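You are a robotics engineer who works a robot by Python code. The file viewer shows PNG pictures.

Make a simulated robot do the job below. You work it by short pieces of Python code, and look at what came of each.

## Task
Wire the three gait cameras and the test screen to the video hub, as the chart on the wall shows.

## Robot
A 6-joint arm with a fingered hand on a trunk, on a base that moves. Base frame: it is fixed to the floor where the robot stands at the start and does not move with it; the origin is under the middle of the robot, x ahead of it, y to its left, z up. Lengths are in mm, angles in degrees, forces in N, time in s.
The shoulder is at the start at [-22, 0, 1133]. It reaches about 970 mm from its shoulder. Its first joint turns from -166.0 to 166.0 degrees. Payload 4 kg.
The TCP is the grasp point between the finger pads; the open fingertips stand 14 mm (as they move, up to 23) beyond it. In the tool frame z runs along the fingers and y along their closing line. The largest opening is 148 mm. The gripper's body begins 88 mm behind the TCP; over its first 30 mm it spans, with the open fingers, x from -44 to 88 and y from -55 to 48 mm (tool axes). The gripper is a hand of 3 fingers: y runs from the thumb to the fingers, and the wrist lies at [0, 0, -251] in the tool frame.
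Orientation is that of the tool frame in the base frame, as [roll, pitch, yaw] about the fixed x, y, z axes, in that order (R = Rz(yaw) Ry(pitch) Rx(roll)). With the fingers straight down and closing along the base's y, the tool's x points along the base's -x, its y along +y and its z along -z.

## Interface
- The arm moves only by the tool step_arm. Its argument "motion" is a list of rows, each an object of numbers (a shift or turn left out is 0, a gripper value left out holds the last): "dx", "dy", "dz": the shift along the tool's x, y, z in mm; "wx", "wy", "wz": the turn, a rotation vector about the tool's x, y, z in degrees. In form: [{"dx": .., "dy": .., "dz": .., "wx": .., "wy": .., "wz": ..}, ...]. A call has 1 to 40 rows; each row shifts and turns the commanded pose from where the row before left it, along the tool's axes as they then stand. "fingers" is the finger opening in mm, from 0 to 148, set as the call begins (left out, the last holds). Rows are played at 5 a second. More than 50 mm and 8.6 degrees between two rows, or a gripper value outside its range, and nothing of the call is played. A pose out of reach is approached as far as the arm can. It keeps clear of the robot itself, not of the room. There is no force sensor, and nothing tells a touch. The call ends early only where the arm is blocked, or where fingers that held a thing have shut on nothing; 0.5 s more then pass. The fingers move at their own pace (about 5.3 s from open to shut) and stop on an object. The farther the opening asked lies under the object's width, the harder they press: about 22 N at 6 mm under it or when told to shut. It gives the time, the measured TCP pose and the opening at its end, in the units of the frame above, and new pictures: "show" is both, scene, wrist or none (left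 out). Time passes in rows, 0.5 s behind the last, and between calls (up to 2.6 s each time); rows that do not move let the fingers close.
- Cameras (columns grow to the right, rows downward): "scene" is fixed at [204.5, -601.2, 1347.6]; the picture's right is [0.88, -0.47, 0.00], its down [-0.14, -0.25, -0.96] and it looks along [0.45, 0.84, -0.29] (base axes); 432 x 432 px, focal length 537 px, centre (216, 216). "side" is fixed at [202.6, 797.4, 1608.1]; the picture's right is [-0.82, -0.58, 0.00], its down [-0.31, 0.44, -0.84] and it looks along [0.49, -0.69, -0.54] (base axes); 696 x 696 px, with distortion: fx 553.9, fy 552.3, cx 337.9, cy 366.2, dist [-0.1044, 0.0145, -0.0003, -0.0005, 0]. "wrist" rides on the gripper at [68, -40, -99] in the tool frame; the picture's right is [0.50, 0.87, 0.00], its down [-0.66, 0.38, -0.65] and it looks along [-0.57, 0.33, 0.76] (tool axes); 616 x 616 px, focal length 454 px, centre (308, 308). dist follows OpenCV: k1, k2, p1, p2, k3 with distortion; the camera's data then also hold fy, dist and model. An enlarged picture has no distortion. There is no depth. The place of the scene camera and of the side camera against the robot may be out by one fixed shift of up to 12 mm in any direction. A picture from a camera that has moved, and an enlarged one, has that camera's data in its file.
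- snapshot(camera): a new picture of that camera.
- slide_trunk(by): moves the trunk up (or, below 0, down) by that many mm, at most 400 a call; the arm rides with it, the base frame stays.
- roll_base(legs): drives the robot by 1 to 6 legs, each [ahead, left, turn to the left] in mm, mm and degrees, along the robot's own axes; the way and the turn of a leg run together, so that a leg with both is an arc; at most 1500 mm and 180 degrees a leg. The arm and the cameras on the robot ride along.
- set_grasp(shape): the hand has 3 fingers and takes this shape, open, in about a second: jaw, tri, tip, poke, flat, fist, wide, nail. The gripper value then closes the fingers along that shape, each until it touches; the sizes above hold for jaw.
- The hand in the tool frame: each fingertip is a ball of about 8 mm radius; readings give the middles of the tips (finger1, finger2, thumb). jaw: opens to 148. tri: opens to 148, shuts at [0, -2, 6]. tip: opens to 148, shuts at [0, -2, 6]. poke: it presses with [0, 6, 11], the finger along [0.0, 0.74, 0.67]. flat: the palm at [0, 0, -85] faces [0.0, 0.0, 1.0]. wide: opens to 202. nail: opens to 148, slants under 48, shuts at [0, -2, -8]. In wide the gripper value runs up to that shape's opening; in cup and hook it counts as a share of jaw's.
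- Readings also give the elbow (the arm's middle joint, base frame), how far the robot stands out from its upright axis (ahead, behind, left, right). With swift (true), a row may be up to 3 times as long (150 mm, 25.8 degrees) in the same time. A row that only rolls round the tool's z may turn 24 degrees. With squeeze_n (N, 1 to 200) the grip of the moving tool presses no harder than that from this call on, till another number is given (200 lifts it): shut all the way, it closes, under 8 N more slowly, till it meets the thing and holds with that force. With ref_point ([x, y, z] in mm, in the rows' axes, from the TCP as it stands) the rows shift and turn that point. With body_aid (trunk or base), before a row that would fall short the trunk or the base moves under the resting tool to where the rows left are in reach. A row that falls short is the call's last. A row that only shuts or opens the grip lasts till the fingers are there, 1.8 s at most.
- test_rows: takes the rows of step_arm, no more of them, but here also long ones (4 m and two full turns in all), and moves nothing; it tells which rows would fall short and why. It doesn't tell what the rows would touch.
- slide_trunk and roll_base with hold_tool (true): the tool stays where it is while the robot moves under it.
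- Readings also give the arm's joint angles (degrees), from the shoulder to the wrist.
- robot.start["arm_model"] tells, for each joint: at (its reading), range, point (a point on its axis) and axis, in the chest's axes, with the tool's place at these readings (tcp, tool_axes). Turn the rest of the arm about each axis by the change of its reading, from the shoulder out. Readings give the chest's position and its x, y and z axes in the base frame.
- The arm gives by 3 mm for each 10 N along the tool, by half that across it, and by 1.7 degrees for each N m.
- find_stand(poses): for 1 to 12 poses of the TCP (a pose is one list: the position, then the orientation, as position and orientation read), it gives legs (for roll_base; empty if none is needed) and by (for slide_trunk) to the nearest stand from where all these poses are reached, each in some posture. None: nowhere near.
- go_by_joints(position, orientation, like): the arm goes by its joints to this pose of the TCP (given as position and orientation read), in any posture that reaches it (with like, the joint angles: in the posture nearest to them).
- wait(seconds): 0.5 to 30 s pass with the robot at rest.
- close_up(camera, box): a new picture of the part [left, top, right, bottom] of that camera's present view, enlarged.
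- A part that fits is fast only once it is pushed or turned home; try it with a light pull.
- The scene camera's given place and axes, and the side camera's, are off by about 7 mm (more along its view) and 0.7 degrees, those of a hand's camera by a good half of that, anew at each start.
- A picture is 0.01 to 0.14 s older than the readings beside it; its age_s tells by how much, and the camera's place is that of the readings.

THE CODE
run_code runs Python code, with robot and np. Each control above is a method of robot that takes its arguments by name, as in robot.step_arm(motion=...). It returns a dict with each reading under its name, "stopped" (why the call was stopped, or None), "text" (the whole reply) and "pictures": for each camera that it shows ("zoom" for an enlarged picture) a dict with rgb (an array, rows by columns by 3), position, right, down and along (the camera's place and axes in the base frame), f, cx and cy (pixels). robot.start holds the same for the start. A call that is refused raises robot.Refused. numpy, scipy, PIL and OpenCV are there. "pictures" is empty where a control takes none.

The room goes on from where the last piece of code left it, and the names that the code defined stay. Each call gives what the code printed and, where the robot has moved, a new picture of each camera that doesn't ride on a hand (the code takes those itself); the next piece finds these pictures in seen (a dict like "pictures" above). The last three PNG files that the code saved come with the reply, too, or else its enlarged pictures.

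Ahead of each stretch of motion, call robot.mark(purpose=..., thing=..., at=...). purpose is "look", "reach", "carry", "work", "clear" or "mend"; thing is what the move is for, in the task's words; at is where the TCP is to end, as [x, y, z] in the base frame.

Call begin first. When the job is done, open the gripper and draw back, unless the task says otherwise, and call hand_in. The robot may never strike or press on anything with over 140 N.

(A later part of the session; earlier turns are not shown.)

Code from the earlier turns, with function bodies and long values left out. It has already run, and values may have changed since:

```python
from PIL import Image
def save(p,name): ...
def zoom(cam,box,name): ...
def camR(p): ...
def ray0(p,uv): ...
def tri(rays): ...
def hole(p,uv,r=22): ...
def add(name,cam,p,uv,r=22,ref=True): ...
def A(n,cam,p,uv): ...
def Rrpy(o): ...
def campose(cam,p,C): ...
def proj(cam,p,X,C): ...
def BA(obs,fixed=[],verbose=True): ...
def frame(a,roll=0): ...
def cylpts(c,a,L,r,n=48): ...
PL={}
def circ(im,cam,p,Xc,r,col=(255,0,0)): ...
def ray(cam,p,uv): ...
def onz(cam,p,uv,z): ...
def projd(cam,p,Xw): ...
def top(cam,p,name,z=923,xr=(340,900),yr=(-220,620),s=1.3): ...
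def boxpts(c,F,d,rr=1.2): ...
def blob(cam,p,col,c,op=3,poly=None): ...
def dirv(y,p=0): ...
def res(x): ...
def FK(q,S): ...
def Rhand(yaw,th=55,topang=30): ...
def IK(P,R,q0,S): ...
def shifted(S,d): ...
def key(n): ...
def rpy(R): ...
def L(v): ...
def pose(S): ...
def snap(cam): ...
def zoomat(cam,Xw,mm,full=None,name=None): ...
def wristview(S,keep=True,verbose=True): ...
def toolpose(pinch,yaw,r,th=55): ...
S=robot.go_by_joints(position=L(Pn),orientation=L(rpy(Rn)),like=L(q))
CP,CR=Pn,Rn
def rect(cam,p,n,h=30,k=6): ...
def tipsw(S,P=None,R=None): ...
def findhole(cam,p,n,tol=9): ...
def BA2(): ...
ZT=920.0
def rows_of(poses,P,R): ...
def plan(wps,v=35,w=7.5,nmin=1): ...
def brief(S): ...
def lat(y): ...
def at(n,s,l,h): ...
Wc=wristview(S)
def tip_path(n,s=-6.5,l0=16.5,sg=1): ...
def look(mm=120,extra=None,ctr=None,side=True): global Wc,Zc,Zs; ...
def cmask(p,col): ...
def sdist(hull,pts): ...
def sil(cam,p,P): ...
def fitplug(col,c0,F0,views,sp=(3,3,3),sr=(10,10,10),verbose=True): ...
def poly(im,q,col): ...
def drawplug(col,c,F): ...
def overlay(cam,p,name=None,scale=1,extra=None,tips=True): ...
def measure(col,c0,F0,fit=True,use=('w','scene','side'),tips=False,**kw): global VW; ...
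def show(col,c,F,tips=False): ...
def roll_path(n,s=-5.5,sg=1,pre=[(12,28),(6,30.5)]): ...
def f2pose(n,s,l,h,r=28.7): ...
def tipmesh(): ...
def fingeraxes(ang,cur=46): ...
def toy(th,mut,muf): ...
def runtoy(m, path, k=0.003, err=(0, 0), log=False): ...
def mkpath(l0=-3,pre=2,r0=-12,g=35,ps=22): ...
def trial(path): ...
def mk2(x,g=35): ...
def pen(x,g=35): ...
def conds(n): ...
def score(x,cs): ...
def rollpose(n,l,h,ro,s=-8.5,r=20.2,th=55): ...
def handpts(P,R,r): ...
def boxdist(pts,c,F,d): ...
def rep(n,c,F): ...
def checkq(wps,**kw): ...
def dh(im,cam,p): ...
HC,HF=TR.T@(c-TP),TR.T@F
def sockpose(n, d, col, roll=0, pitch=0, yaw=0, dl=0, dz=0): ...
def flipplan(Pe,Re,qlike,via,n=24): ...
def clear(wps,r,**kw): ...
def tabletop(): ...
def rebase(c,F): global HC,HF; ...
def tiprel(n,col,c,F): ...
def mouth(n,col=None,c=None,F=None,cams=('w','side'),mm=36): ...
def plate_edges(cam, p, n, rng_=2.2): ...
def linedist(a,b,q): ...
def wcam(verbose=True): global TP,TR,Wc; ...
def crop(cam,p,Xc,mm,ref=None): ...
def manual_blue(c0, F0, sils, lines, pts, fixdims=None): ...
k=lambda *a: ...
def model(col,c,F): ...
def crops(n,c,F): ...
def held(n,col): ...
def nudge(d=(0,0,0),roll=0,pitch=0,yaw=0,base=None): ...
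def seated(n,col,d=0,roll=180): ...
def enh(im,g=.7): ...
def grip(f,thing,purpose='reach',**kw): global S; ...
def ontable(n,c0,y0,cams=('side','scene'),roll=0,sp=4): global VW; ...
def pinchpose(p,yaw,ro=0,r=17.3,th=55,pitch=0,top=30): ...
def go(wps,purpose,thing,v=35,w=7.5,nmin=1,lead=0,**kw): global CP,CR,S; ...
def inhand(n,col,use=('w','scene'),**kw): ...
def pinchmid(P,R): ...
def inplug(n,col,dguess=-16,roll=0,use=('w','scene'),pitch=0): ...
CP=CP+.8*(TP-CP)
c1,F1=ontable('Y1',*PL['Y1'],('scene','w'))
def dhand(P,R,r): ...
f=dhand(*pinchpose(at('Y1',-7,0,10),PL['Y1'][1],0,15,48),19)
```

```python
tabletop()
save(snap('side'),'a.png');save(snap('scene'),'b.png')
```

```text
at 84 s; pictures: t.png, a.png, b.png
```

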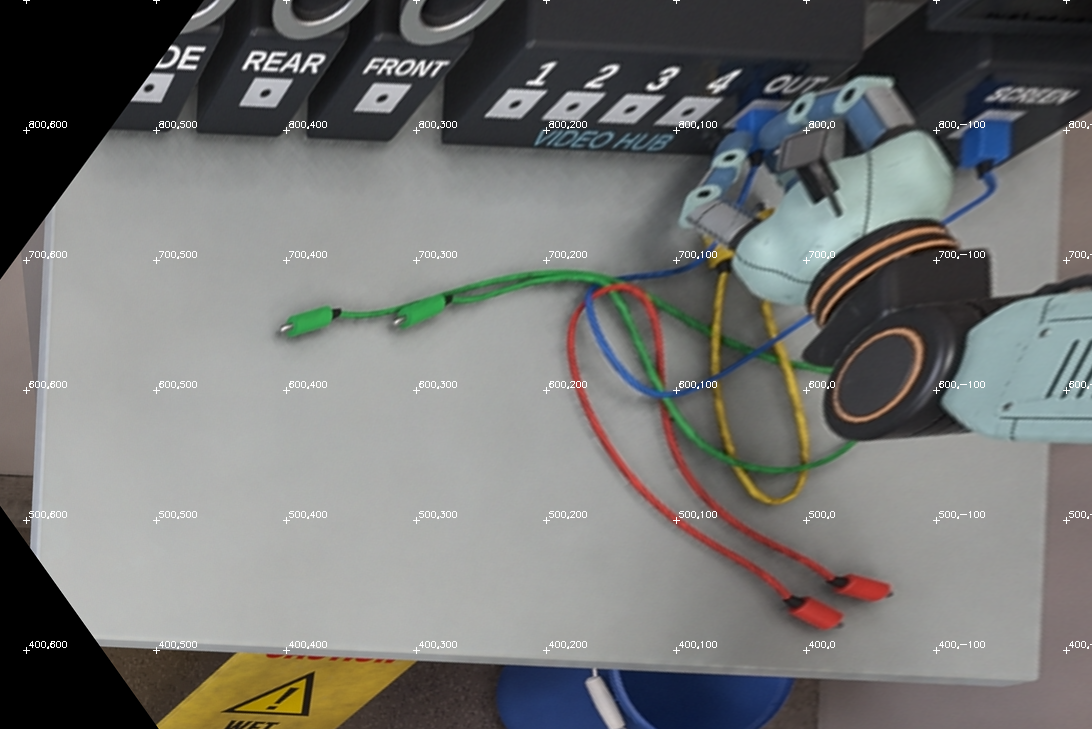

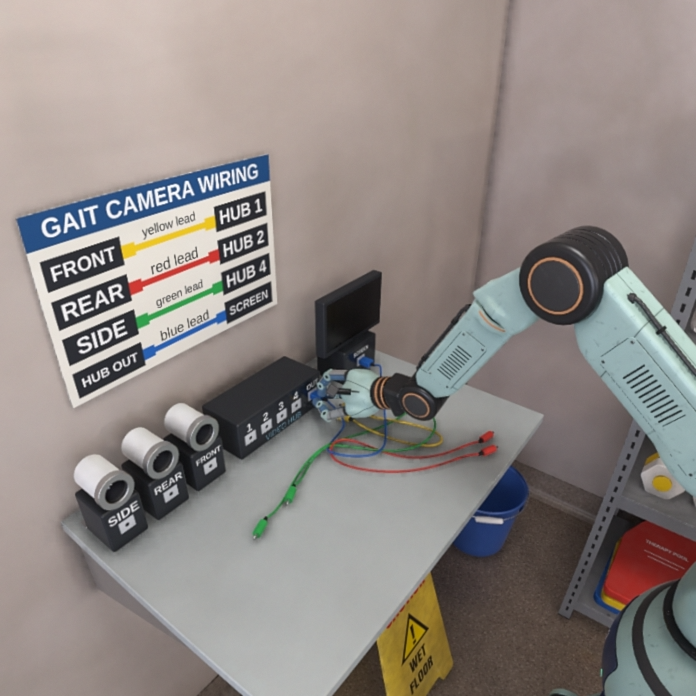

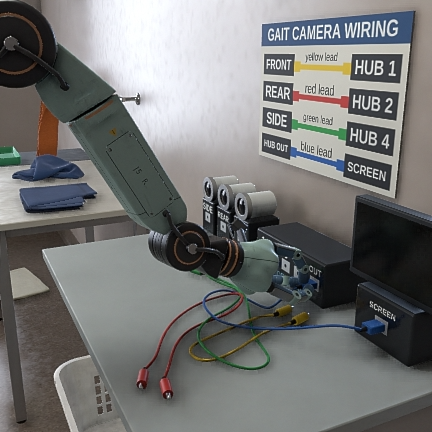

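```python
wcam()
for th in(45,50,55):
    P,R=pinchpose(at('Y2',-7,0,9),PL['Y2'][1],r=15,th=th)
    hp=handpts(P,R,19)
    print(th,[np.round(hp[24*k+j]-[0,0,ZT]) for k in range(3) for j in(7,15,23)])
P,R=pinchpose(at('Y2',-7,0,9),PL['Y2'][1],r=15,th=50)
p=zoomat('scene',np.array([700,50,935.]),200);overlay('scene',p,'a.png',2,dhand(P,R,19),False)
overlay('w',Wc,'b.png',1.6,dhand(P,R,19),False)
p=zoomat('side',np.array([700,50,935.]),250);overlay('side',p,'c.png',1.4,dhand(P,R,19),False)
```

```text
holes ['H4'] edges [('H4', 34), ('OUT', 5), ('SCR', 3)] d [-0.59 -0.75  0.34 -0.   -0.    0.03] maxres 1.3 true-cmd [-0.52 -1.63 -0.29] [0.15 0.18 0.03]
45 [array([718.,  35.,  81.]), array([730.,  38.,  49.]), array([730.,  38.,  28.]), array([678., -17.,  30.]), array([702.,   1.,  13.]), array([714.,  17.,   8.]), array([658.,  64.,  30.]), array([688.,  58.,  13.]), array([706.,  49.,   8.])]
50 [array([711.,  34.,  82.]), array([726.,  37.,  50.]), array([728.,  38.,  29.]), array([676., -18.,  26.]), array([702.,   1.,  11.]), array([714.,  17.,   7.]), array([657.,  63.,  26.]), array([688.,  58.,  11.]), array([706.,  49.,   7.])]
55 [array([705.,  32.,  81.]), array([723.,  37.,  51.]), array([726.,  37.,  31.]), array([675., -18.,  22.]), array([701.,   1.,  10.]), array([714.,  17.,   7.]), array([655.,  63.,  22.]), array([688.,  58.,  10.]), array([706.,  49.,   7.])]
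at 84 s; pictures: a.png, b.png, c.png
```

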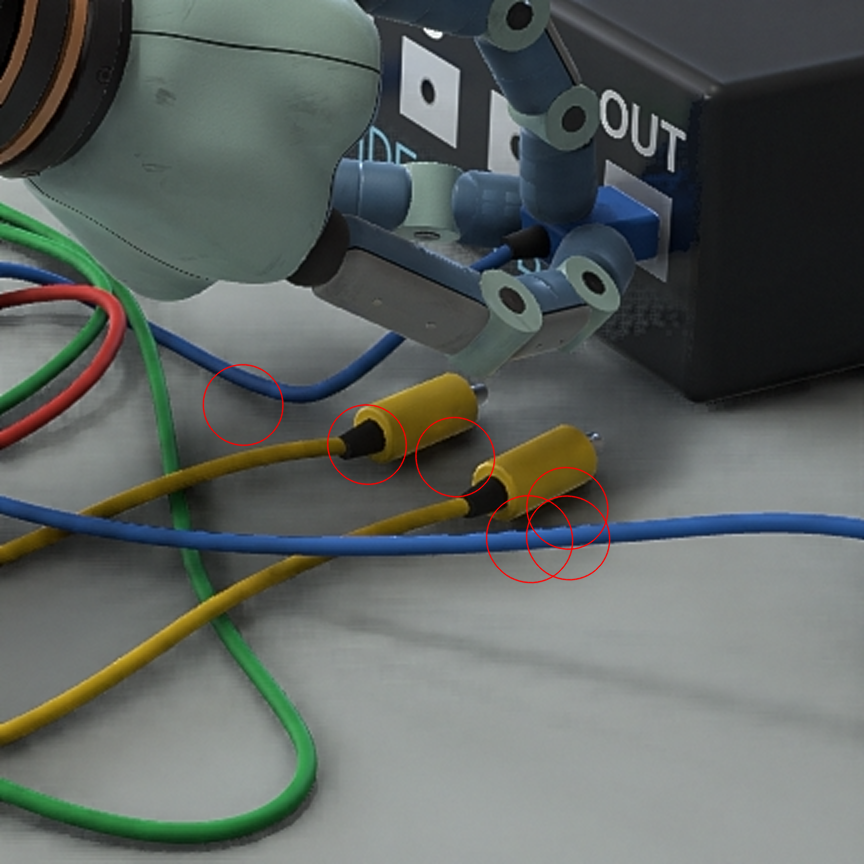

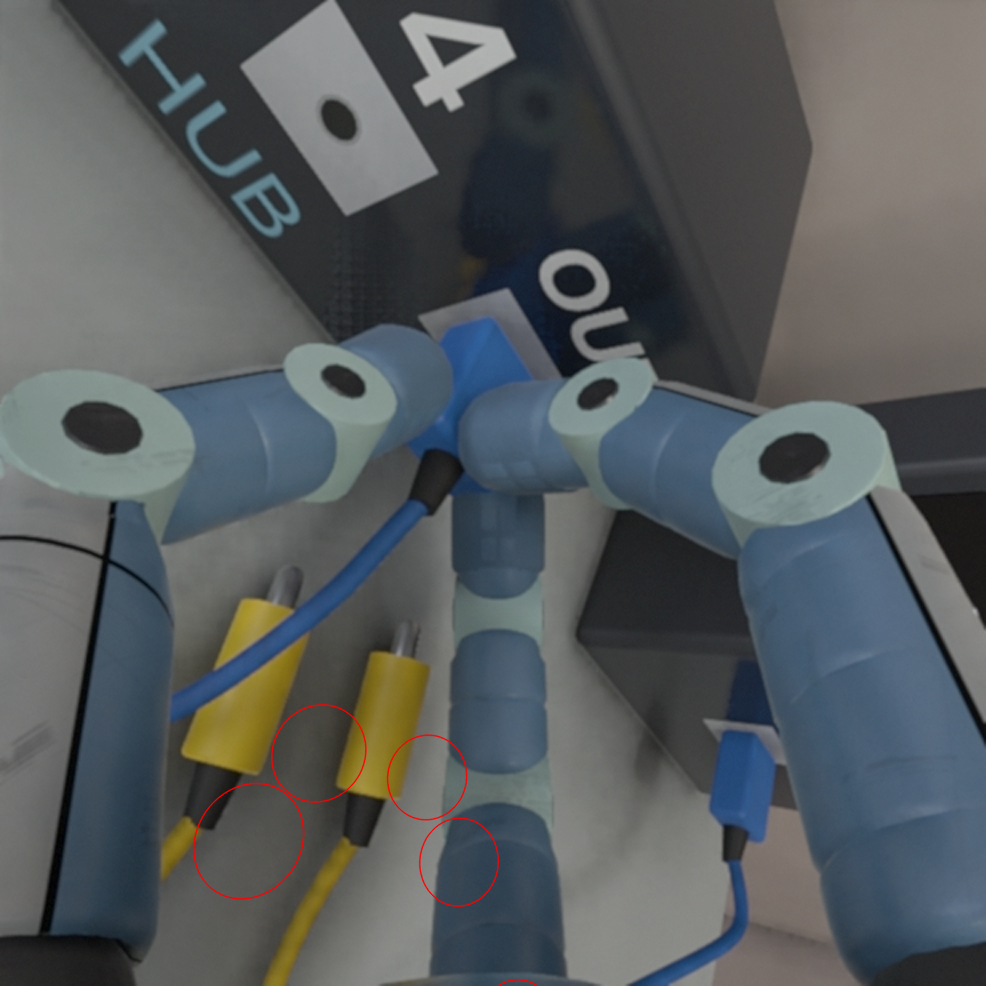

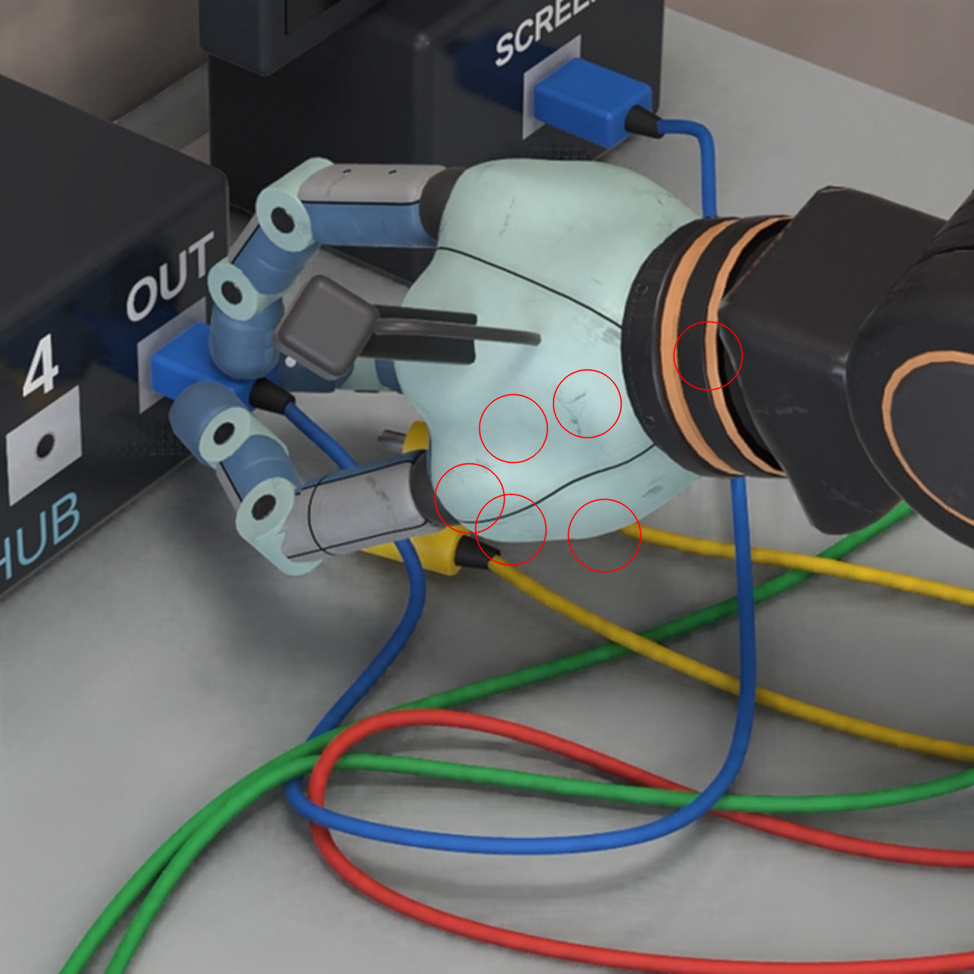

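```python
def segd(pts,poly):
    d=[]
    for a,b in zip(poly[:-1],poly[1:]):
        a,b=np.array(a,float),np.array(b,float);t=np.clip((pts-a)@(b-a)/((b-a)@(b-a)),0,1);d.append(np.linalg.norm(pts-a-t[:,None]*(b-a),axis=1).min())
    return min(d)
BL=[(779,79,960),(741,81,960),(720,82,942),(695,88,923)]
yw=PL['Y2'][1]+2
wp=[nudge((-7,0,5)),nudge((-16,-2,28),0,7),pinchpose(at('Y2',-4,8,62),yw-4,r=15,th=50),pinchpose(at('Y2',-7,-1,30),yw,r=15,th=46)]
checkq(wp,v=14)
print([round(segd(handpts(P,R,22),BL),1) for P,R in plan(wp,v=14)[0]])
print(robot.test_rows(motion=plan(wp,v=14)[1])['text'])
```

```text
n 11 q end [ 22.  39.  93. -92. -28. 126.] min [ 11.  33.  93. -92. -38.  69.] max [ 22.  41. 104. -13. -23. 126.] min|J6| 23.0
[np.float64(18.5), np.float64(19.3), np.float64(27.6), np.float64(31.5), np.float64(29.9), np.float64(35.4), np.float64(42.1), np.float64(42.0), np.float64(38.3), np.float64(36.1), np.float64(35.6)]
every row is in reach
fingertips at the last pose, as now bent (base frame): [[713.0, 32.0, 962.0], [714.0, 17.0, 950.0], [706.0, 46.0, 949.0]]
at 84 s; pictures: scene, side
```

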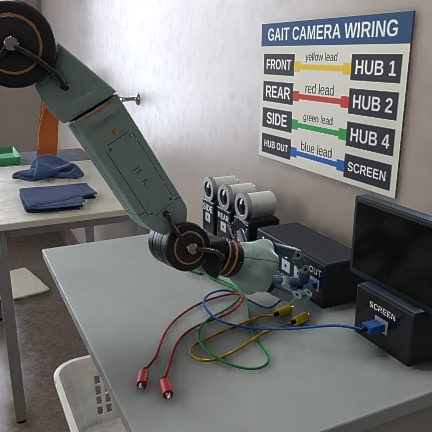

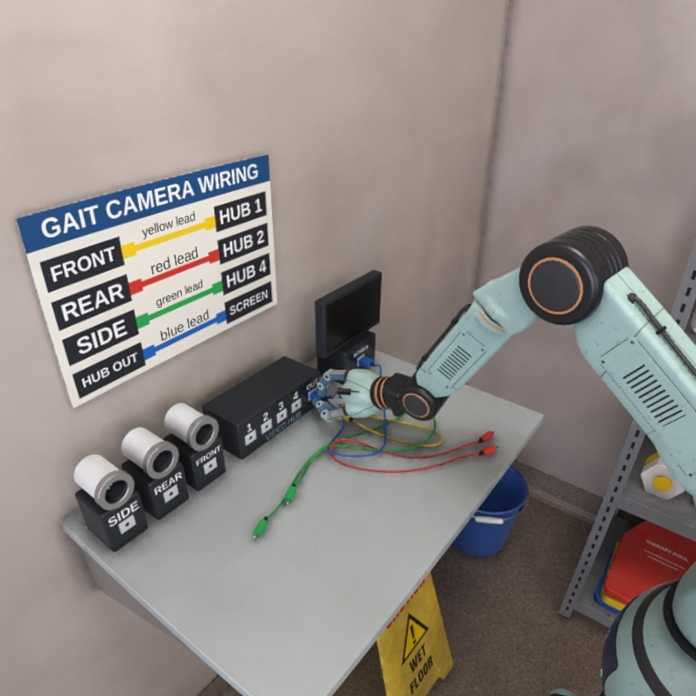

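```python
go(wp,'reach','yellow lead plug',v=14,lead=2,fingers=29)
wcam()
print('angles',S['joint angles'])
c,F=ontable('Y2',PL['Y2'][0],PL['Y2'][1],cams=('w','scene'))
print(PL['Y2'],[np.round(F.T@(t-c)+[0,0,7],1) for t in tipsw(S,TP,TR)])
overlay('w',Wc,'b.png',1.6,None,True)
p=zoomat('scene',np.array([715,50,945.]),200);overlay('scene',p,'a.png',2,None,True)
```

```text
t 87.9 stop None pos [711.2  32.7 960.5] err [-1.39 -0.29  0.94] [ 0.16 -0.42  0.1 ] gap 29.5 tips [[20.2, 11.0, 6.3], [-18.4, 11.0, 6.1], [0.2, -22.9, 5.8]] q [22.0, 38.8, 0.0, 93.6, -90.5, -28.3, 124.6]
holes [] edges [('OUT', 9), ('SCR', 13)] d [-0.27  1.42  0.21  0.02 -0.06  0.01] maxres 2.4 true-cmd [-0.67 -0.52 -0.13] [ 0.18 -0.35 -0.07]
angles [22.0, 38.8, 0.0, 93.6, -90.5, -28.3, 124.6]
plug [718.5   35.45 926.79] roll,pitch(down+),yaw [ 0.   -0.22 13.83] [('w', 161, 93), ('scene', 175, 76)]
(array([718.5 ,  35.45, 926.79]), 13.827447327807052) [array([13.5, -0.1, 51.9]), array([ -9.2, -20.1,  27.9]), array([-11.2,  18.5,  27.5])]
at 88 s; pictures: scene, side, m.png, b.png, a.png
```

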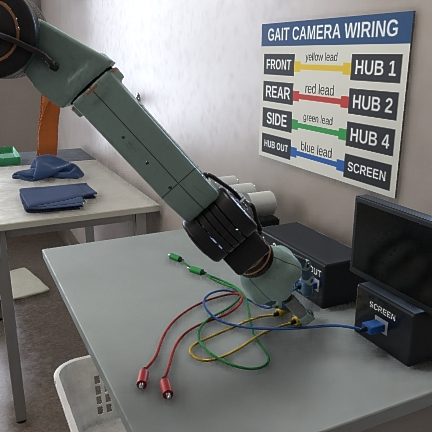

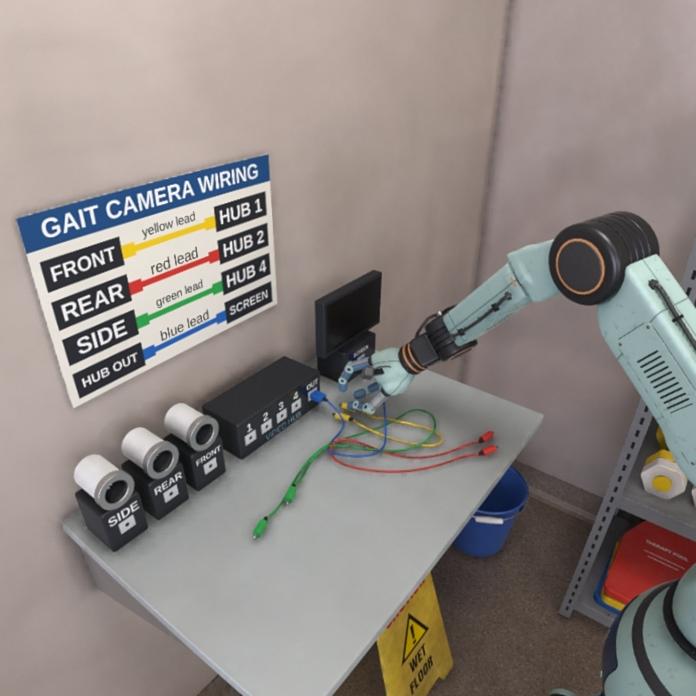

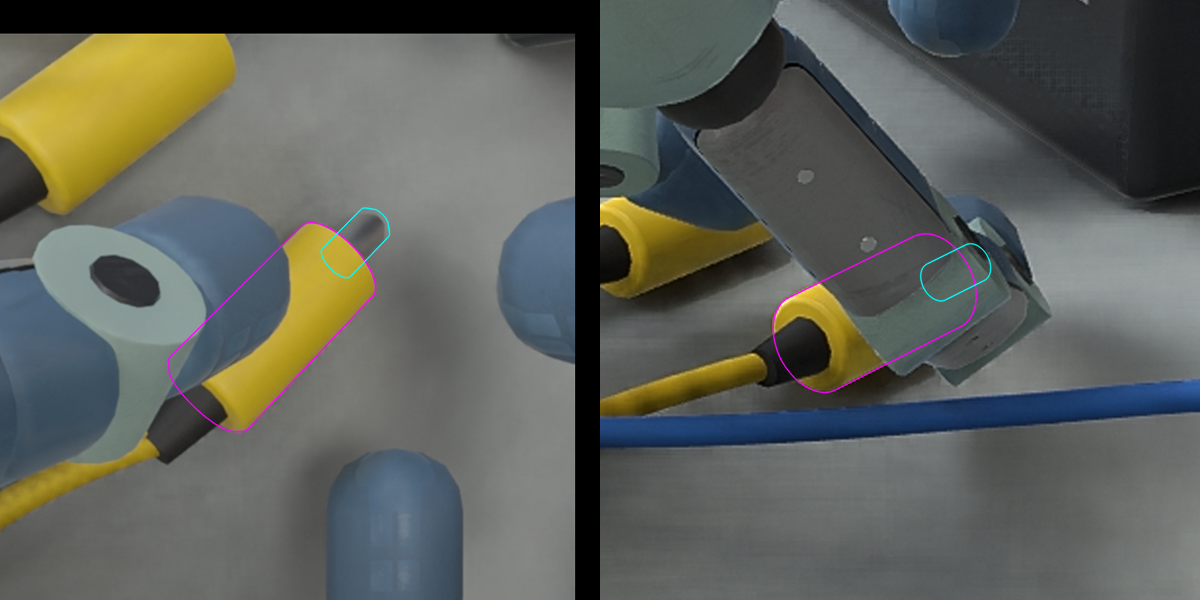

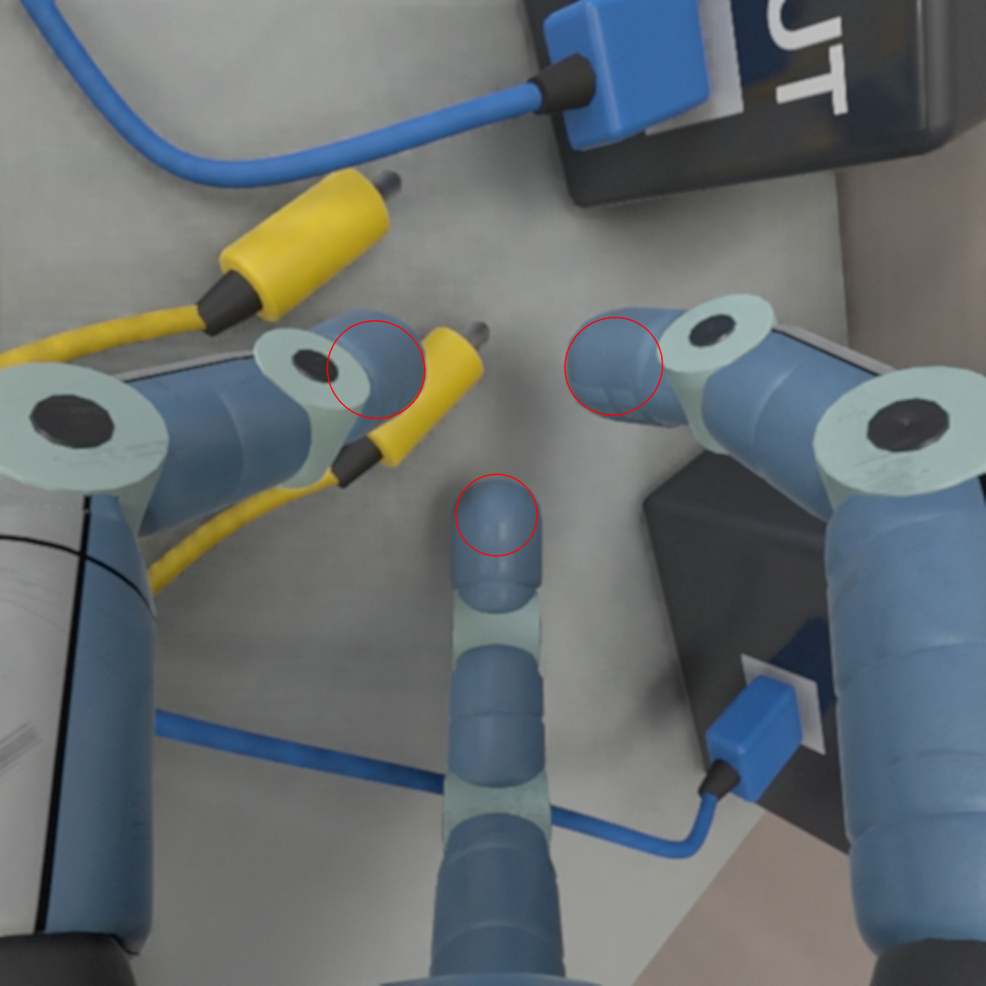

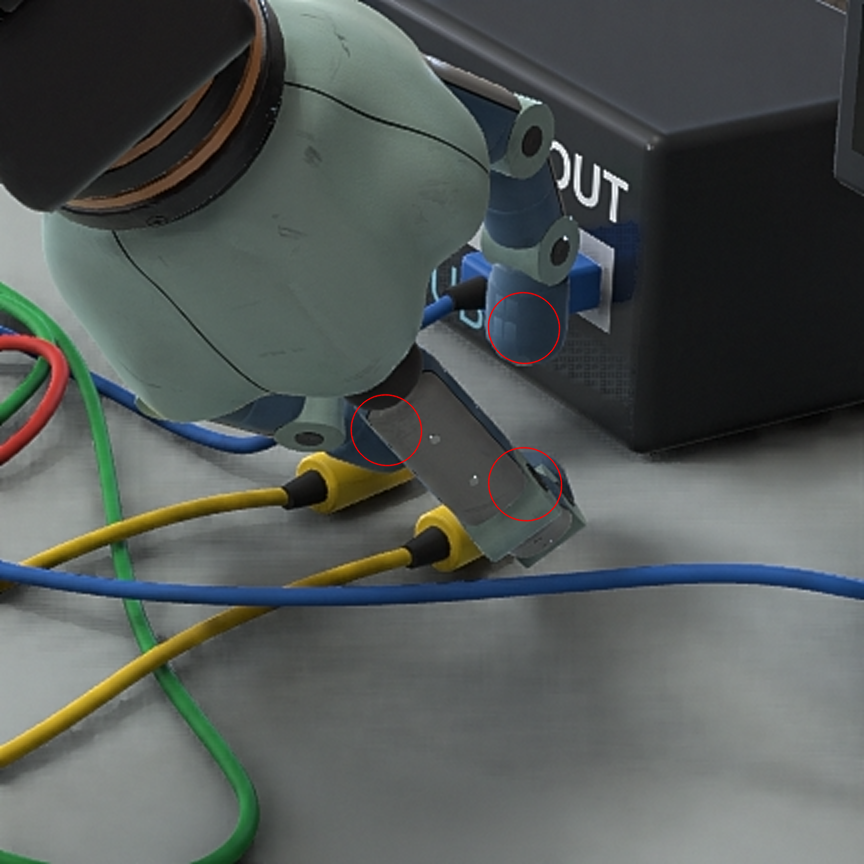

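```python
CP=CP+.8*(TP-CP)
go([pinchpose(at('Y2',-6,-.4,9.3),PL['Y2'][1]+1,r=15,th=46)],'reach','yellow lead plug',v=9,fingers=24)
grip(0,'yellow lead plug',squeeze_n=16)
c,F=measure('Y',PL['Y2'][0],frame(dirv(PL['Y2'][1]),0),use=('w','scene'),sp=(2,2,1),sr=(.3,5,5),tips=True)
print([np.round(F.T@(t-c),1) for t in tipsw(S,TP,TR)],[round(t[2]-ZT,1) for t in tipsw(S,TP,TR)])
overlay('w',Wc,'b.png',1.6,None,False);
```

```text
t 89.2 stop None pos [712.9  33.4 939.2] err [-0.74 -0.45  0.34] [0.01 0.07 0.09] gap 23.2 tips [[16.4, 8.5, 5.8], [-17.2, 10.3, 6.6], [0.2, -18.5, 5.6]] q [21.5, 40.9, 0.0, 93.3, -87.1, -27.3, 121.6]
t 90.6 stop None pos [713.3  33.4 938.2] err [-0.34 -0.45 -0.66] [ 0.12 -0.11  0.13] gap 11.1 tips [[7.6, 4.1, 5.8], [-11.9, 7.9, 5.2], [0.3, -14.1, 5.2]] q [21.5, 41.0, 0.0, 93.4, -86.7, -27.4, 121.1]
holes [] edges [('OUT', 9)] d [-0.33 -0.03  0.49 -0.   -0.05  0.04] maxres 1.0 true-cmd [-0.39 -0.78 -0.04] [ 0.11 -0.1   0.13]
plug [719.26  34.64 926.9 ] roll,pitch(down+),yaw [ 0.01  0.53 15.16] [('w', 174, 66), ('scene', 60, 23)]
[array([ 3.8,  0.3, 14.2]), array([ -7. , -12.7,   3.7]), array([-7.2, 12.4,  3.4])] [np.float64(21.0), np.float64(10.6), np.float64(10.3)]
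at 91 s; pictures: scene, side, m.png, b.png
```

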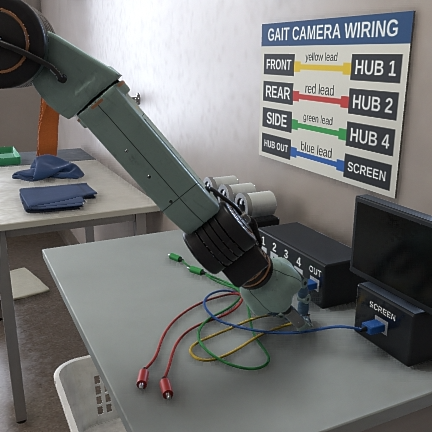

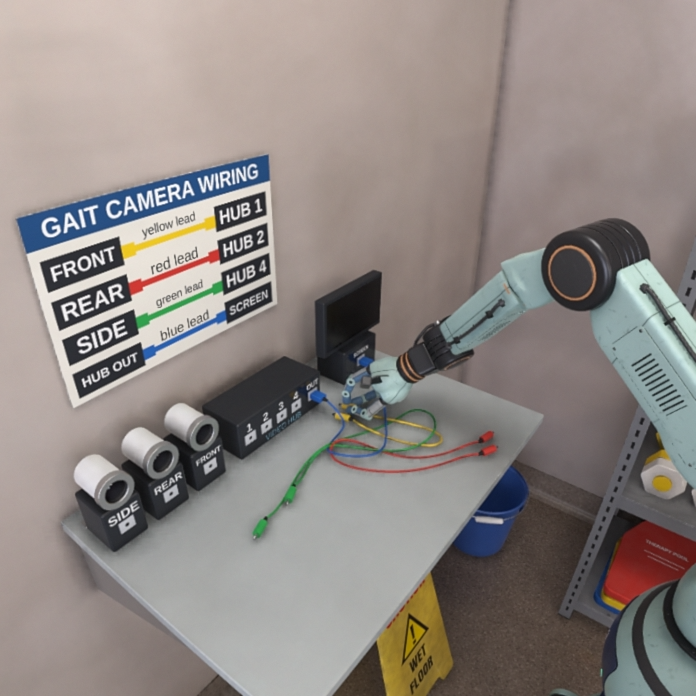

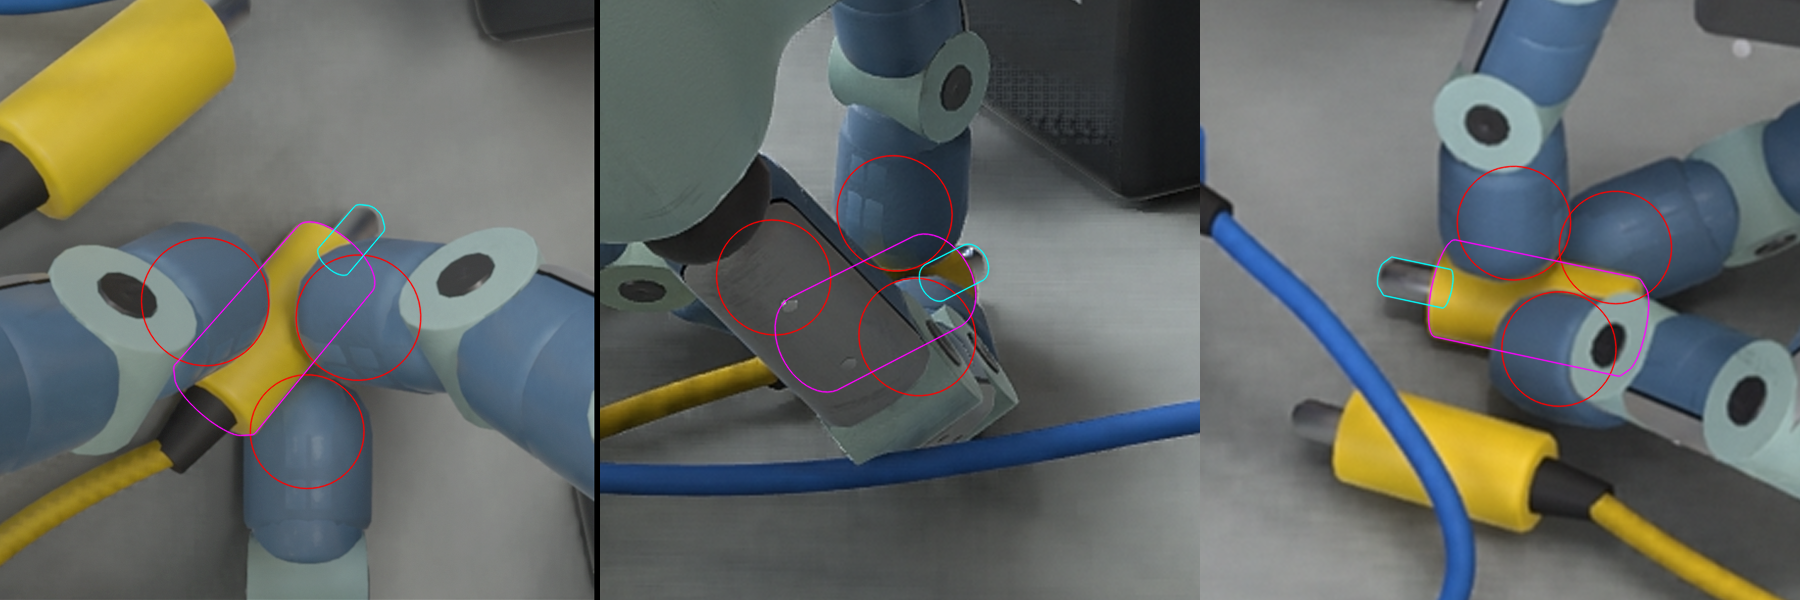

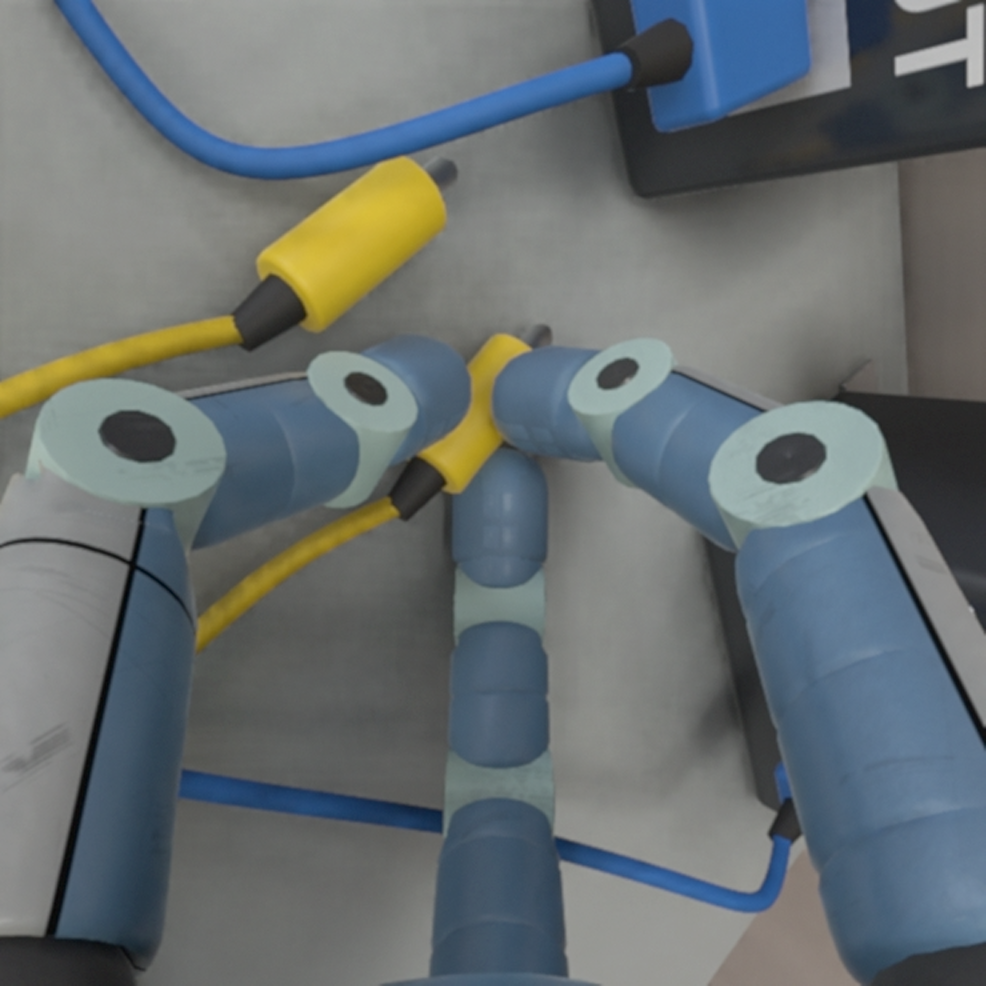

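```python
rebase(c,F)
go([(CP+[0,0,16],CR)],'carry','yellow lead plug',v=6)
c,F=measure('Y',CP+CR@HC,CR@HF,use=('w','side'),sp=(2,2,2),sr=(.3,10,6),tips=False)
print([np.round(F.T@(t-c),1) for t in tipsw(S,TP,TR)],[round(t[2]-ZT,1) for t in tipsw(S,TP,TR)])
```

```text
clock: 91.9
position: [712.9, 33.1, 953.7]
orientation: [152.7, -38.5, 54.6]
finger_gap: 0.1
shape: jaw
fingertips: [[4.4, 3.0, 5.6], [-9.6, 4.7, 7.3], [-0.1, -8.3, 7.8]]
joint angles: [21.7, 39.4, 0.0, 93.4, -90.1, -27.3, 124.8]
elbow: [306.5, 88.7, 1366.4]
joints allow a turn about the tool's z of: [50.0, -290.0]
trunk travel left (down, up): [-282.0, 35.0]
robot x, y, heading: [51.0, 186.1, -0.1]
stands out: [685.0, 273.0, 338.0, 260.0]
chest position: [-1.1, 187.3, 1136.4]
chest axes: [[0.9922, 0.0, -0.1245], [0.0, 1.0, 0.0], [0.1245, 0.0, 0.9922]]
stopped in row 4: the held thing left the tool; the commanded pose is now the measured one
holes [] edges [('OUT', 9)] d [-0.24  1.09  0.13 -0.11 -0.05  0.02] maxres 1.8 true-cmd [ 0.34 -1.05  0.1 ] [-0.01 -0.01 -0.09]
plug [715.65  36.7  939.1 ] roll,pitch(down+),yaw [ 1.18 16.53 22.87] [('w', 66, 15)]
[array([-0.7, -4.5, 15.1]), array([ -5.5, -12.2,   4.2]), array([-2.2,  3.5,  5.8])] [np.float64(33.7), np.float64(24.4), np.float64(25.3)]
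at 92 s; pictures: scene, side, m.png
```

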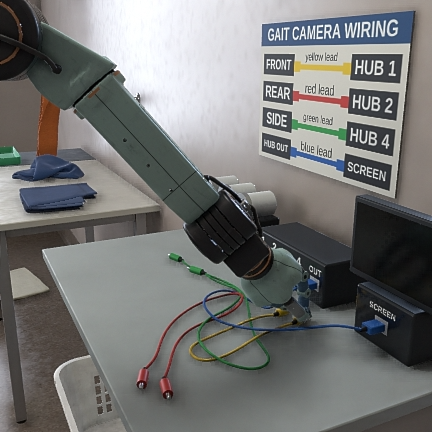

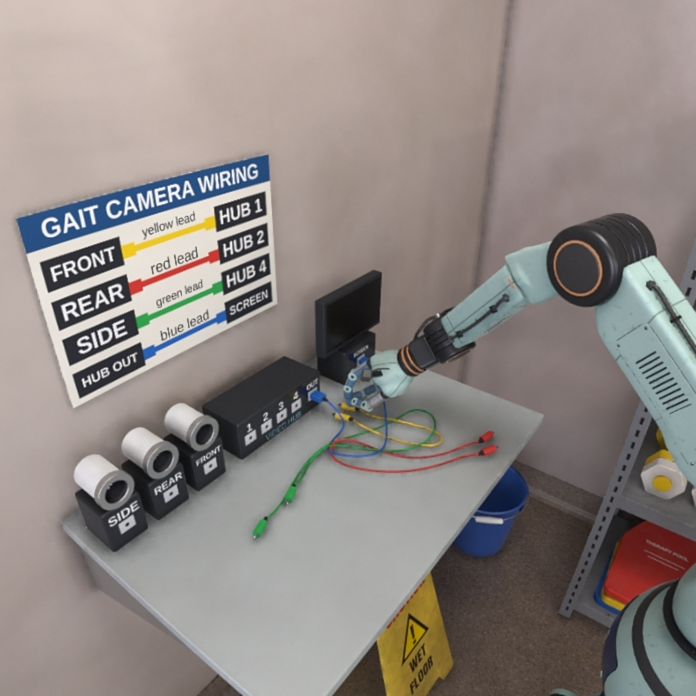

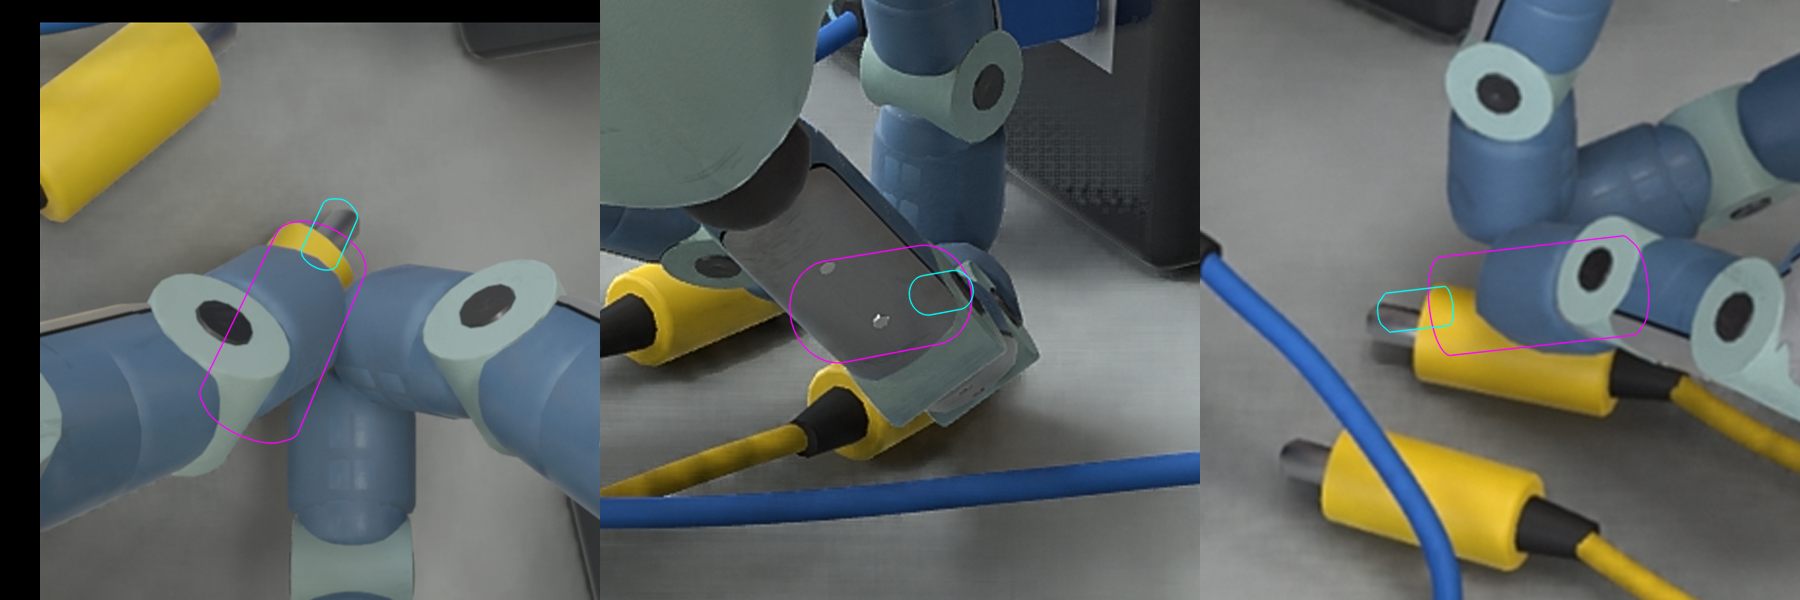

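```python
c,F=ontable('Y2',(721,35.5),16,cams=('w','scene','side'))
print(PL['Y2'])
for th in(40,46,52):
  for r in(15,18.5):
    P,R=pinchpose(at('Y2',-7,0,8),PL['Y2'][1],r=15,th=th)
    hp=handpts(P,R,r)
    print(th,r,[np.round(F.T@(hp[24*k+j]-c)+[0,0,7],1) for k in (0,2) for j in(7,15,23)])
print(robot.start['text'])
```

```text
plug [719.59  35.29 926.59] roll,pitch(down+),yaw [ 0.   -0.39 16.14] [('w', 71, 41), ('scene', 190, 60), ('side', 222, 134)]
(array([719.59,  35.29, 926.59]), 16.142532935528074)
40 15 [array([ 4.1,  0. , 77.6]), array([12.7,  0. , 43.7]), array([10.3,  0. , 22.8]), array([-48. ,  39.1,  34.4]), array([-22.1,  26.1,  14.8]), array([-7. , 13. ,  8.5])]
40 18.5 [array([ 5.8,  0. , 79.6]), array([15.3,  0. , 45.9]), array([13.,  0., 25.]), array([-49.3,  41.3,  34. ]), array([-23.5,  29. ,  13.9]), array([-8.3, 16. ,  7.3])]
46 15 [array([-3.1,  0. , 78.4]), array([ 9. ,  0. , 45.5]), array([ 8.8,  0. , 24.5]), array([-50.5,  39.1,  30. ]), array([-22.7,  26.1,  13.2]), array([-7. , 13. ,  8.5])]
46 18.5 [array([-1.7,  0. , 80.6]), array([11.2,  0. , 48. ]), array([11.2,  0. , 27. ]), array([-51.8,  41.3,  29.4]), array([-24. ,  29. ,  12.1]), array([-8.2, 16. ,  7.2])]
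52 15 [array([-10.5,   0. ,  78.4]), array([ 5.,  0., 47.]), array([ 7. ,  0. , 26.1]), array([-52.5,  39.1,  25.3]), array([-23.1,  26.1,  11.5]), array([-7. , 13. ,  8.5])]
52 18.5 [array([-9.3,  0. , 80.7]), array([ 7. ,  0. , 49.7]), array([ 9.2,  0. , 28.8]), array([-53.7,  41.3,  24.6]), array([-24.2,  29. ,  10.3]), array([-8.1, 16. ,  7.1])]
clock: 0.0
position: [325.3, -116.3, 1278.4]
orientation: [180.0, 0.1, 180.0]
finger_gap: 147.9
shape: jaw
fingertips: [[70.9, 41.1, 5.9], [-70.5, 41.0, 6.1], [0.5, -82.1, 6.5]]
joint angles: [21.4, -9.6, 0.0, 95.8, 2.6, 87.1, -111.4]
elbow: [2.8, 9.0, 1507.8]
trunk travel left (down, up): [-282.0, 35.0]
robot x, y, heading: [-3.0, 1.3, 0.2]
stands out: [408.0, 273.0, 338.0, 260.0]
chest position: [-50.9, -0.8, 1136.7]
chest axes: [[0.9922, 0.0, -0.1244], [0.0, 1.0, 0.0], [0.1244, 0.0, 0.9922]]
at 92 s; pictures: m.png
```

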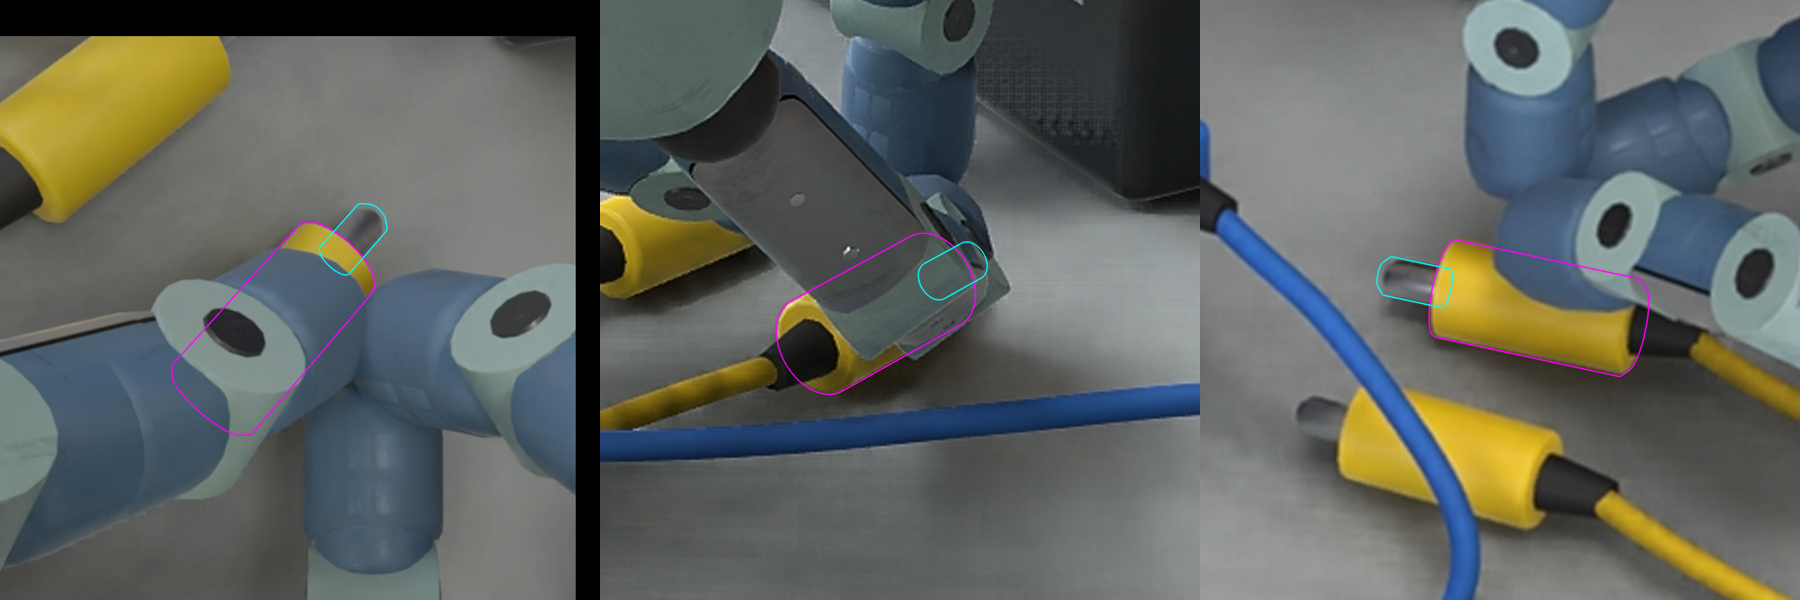

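```python
CP=CP+.8*(TP-CP)
yw=PL['Y2'][1]
go([pinchpose(at('Y2',-6,0,9.3),yw,r=15,th=46)],'mend','yellow lead plug',v=7,lead=3,fingers=22)
go([pinchpose(at('Y2',-6,0,5.5),yw,r=15,th=46)],'reach','yellow lead plug',nmin=3,fingers=12.5)
def rel(c,F): print('tips on plug',[np.round(F.T@(t-c),1) for t in tipsw(S,TP,TR)],'h',[float(round(t[2]-ZT,1)) for t in tipsw(S,TP,TR)],'r',np.linalg.norm(np.array(S['fingertips'])[:,:2],axis=1).round(1))
c,F=measure('Y',PL['Y2'][0],frame(dirv(PL['Y2'][1]),0),use=('w','side'),sp=(2,2,1),sr=(.3,5,5),tips=True);rel(c,F)
```

```text
t 94.3 stop None pos [714.8  34.8 940.8] err [0.12 0.93 1.94] [0.09 0.01 0.07] gap 21.1 tips [[16.0, 8.9, 5.7], [-17.0, 9.9, 6.2], [0.0, -17.9, 5.8]] q [21.7, 41.3, 0.0, 92.3, -89.1, -28.2, 122.7]
t 95.6 stop None pos [714.9  34.7 938.5] err [0.22 0.83 3.44] [ 0.   -0.12  0.05] gap 15.3 tips [[5.1, 3.2, 1.2], [-8.5, 9.0, 4.7], [-0.3, -13.6, 3.7]] q [21.7, 41.4, 0.0, 92.7, -88.0, -28.1, 121.4]
holes [] edges [('OUT', 9)] d [ 0.65  0.3   0.1  -0.03 -0.02  0.06] maxres 1.6 true-cmd [-0.31 -0.11  3.09] [-0.06 -0.18  0.03]
plug [720.13  34.8  926.5 ] roll,pitch(down+),yaw [ 0.03  0.6  21.67] [('w', 168, 54), ('side', 175, 87)]
tips on plug [array([-0.9,  0.5, 15.2]), array([ -5.6, -11. ,   6.3]), array([-6.9, 12.9,  3.9])] h [21.7, 12.9, 10.5] r [ 6.  12.4 13.6]
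at 96 s; pictures: scene, side, m.png
```

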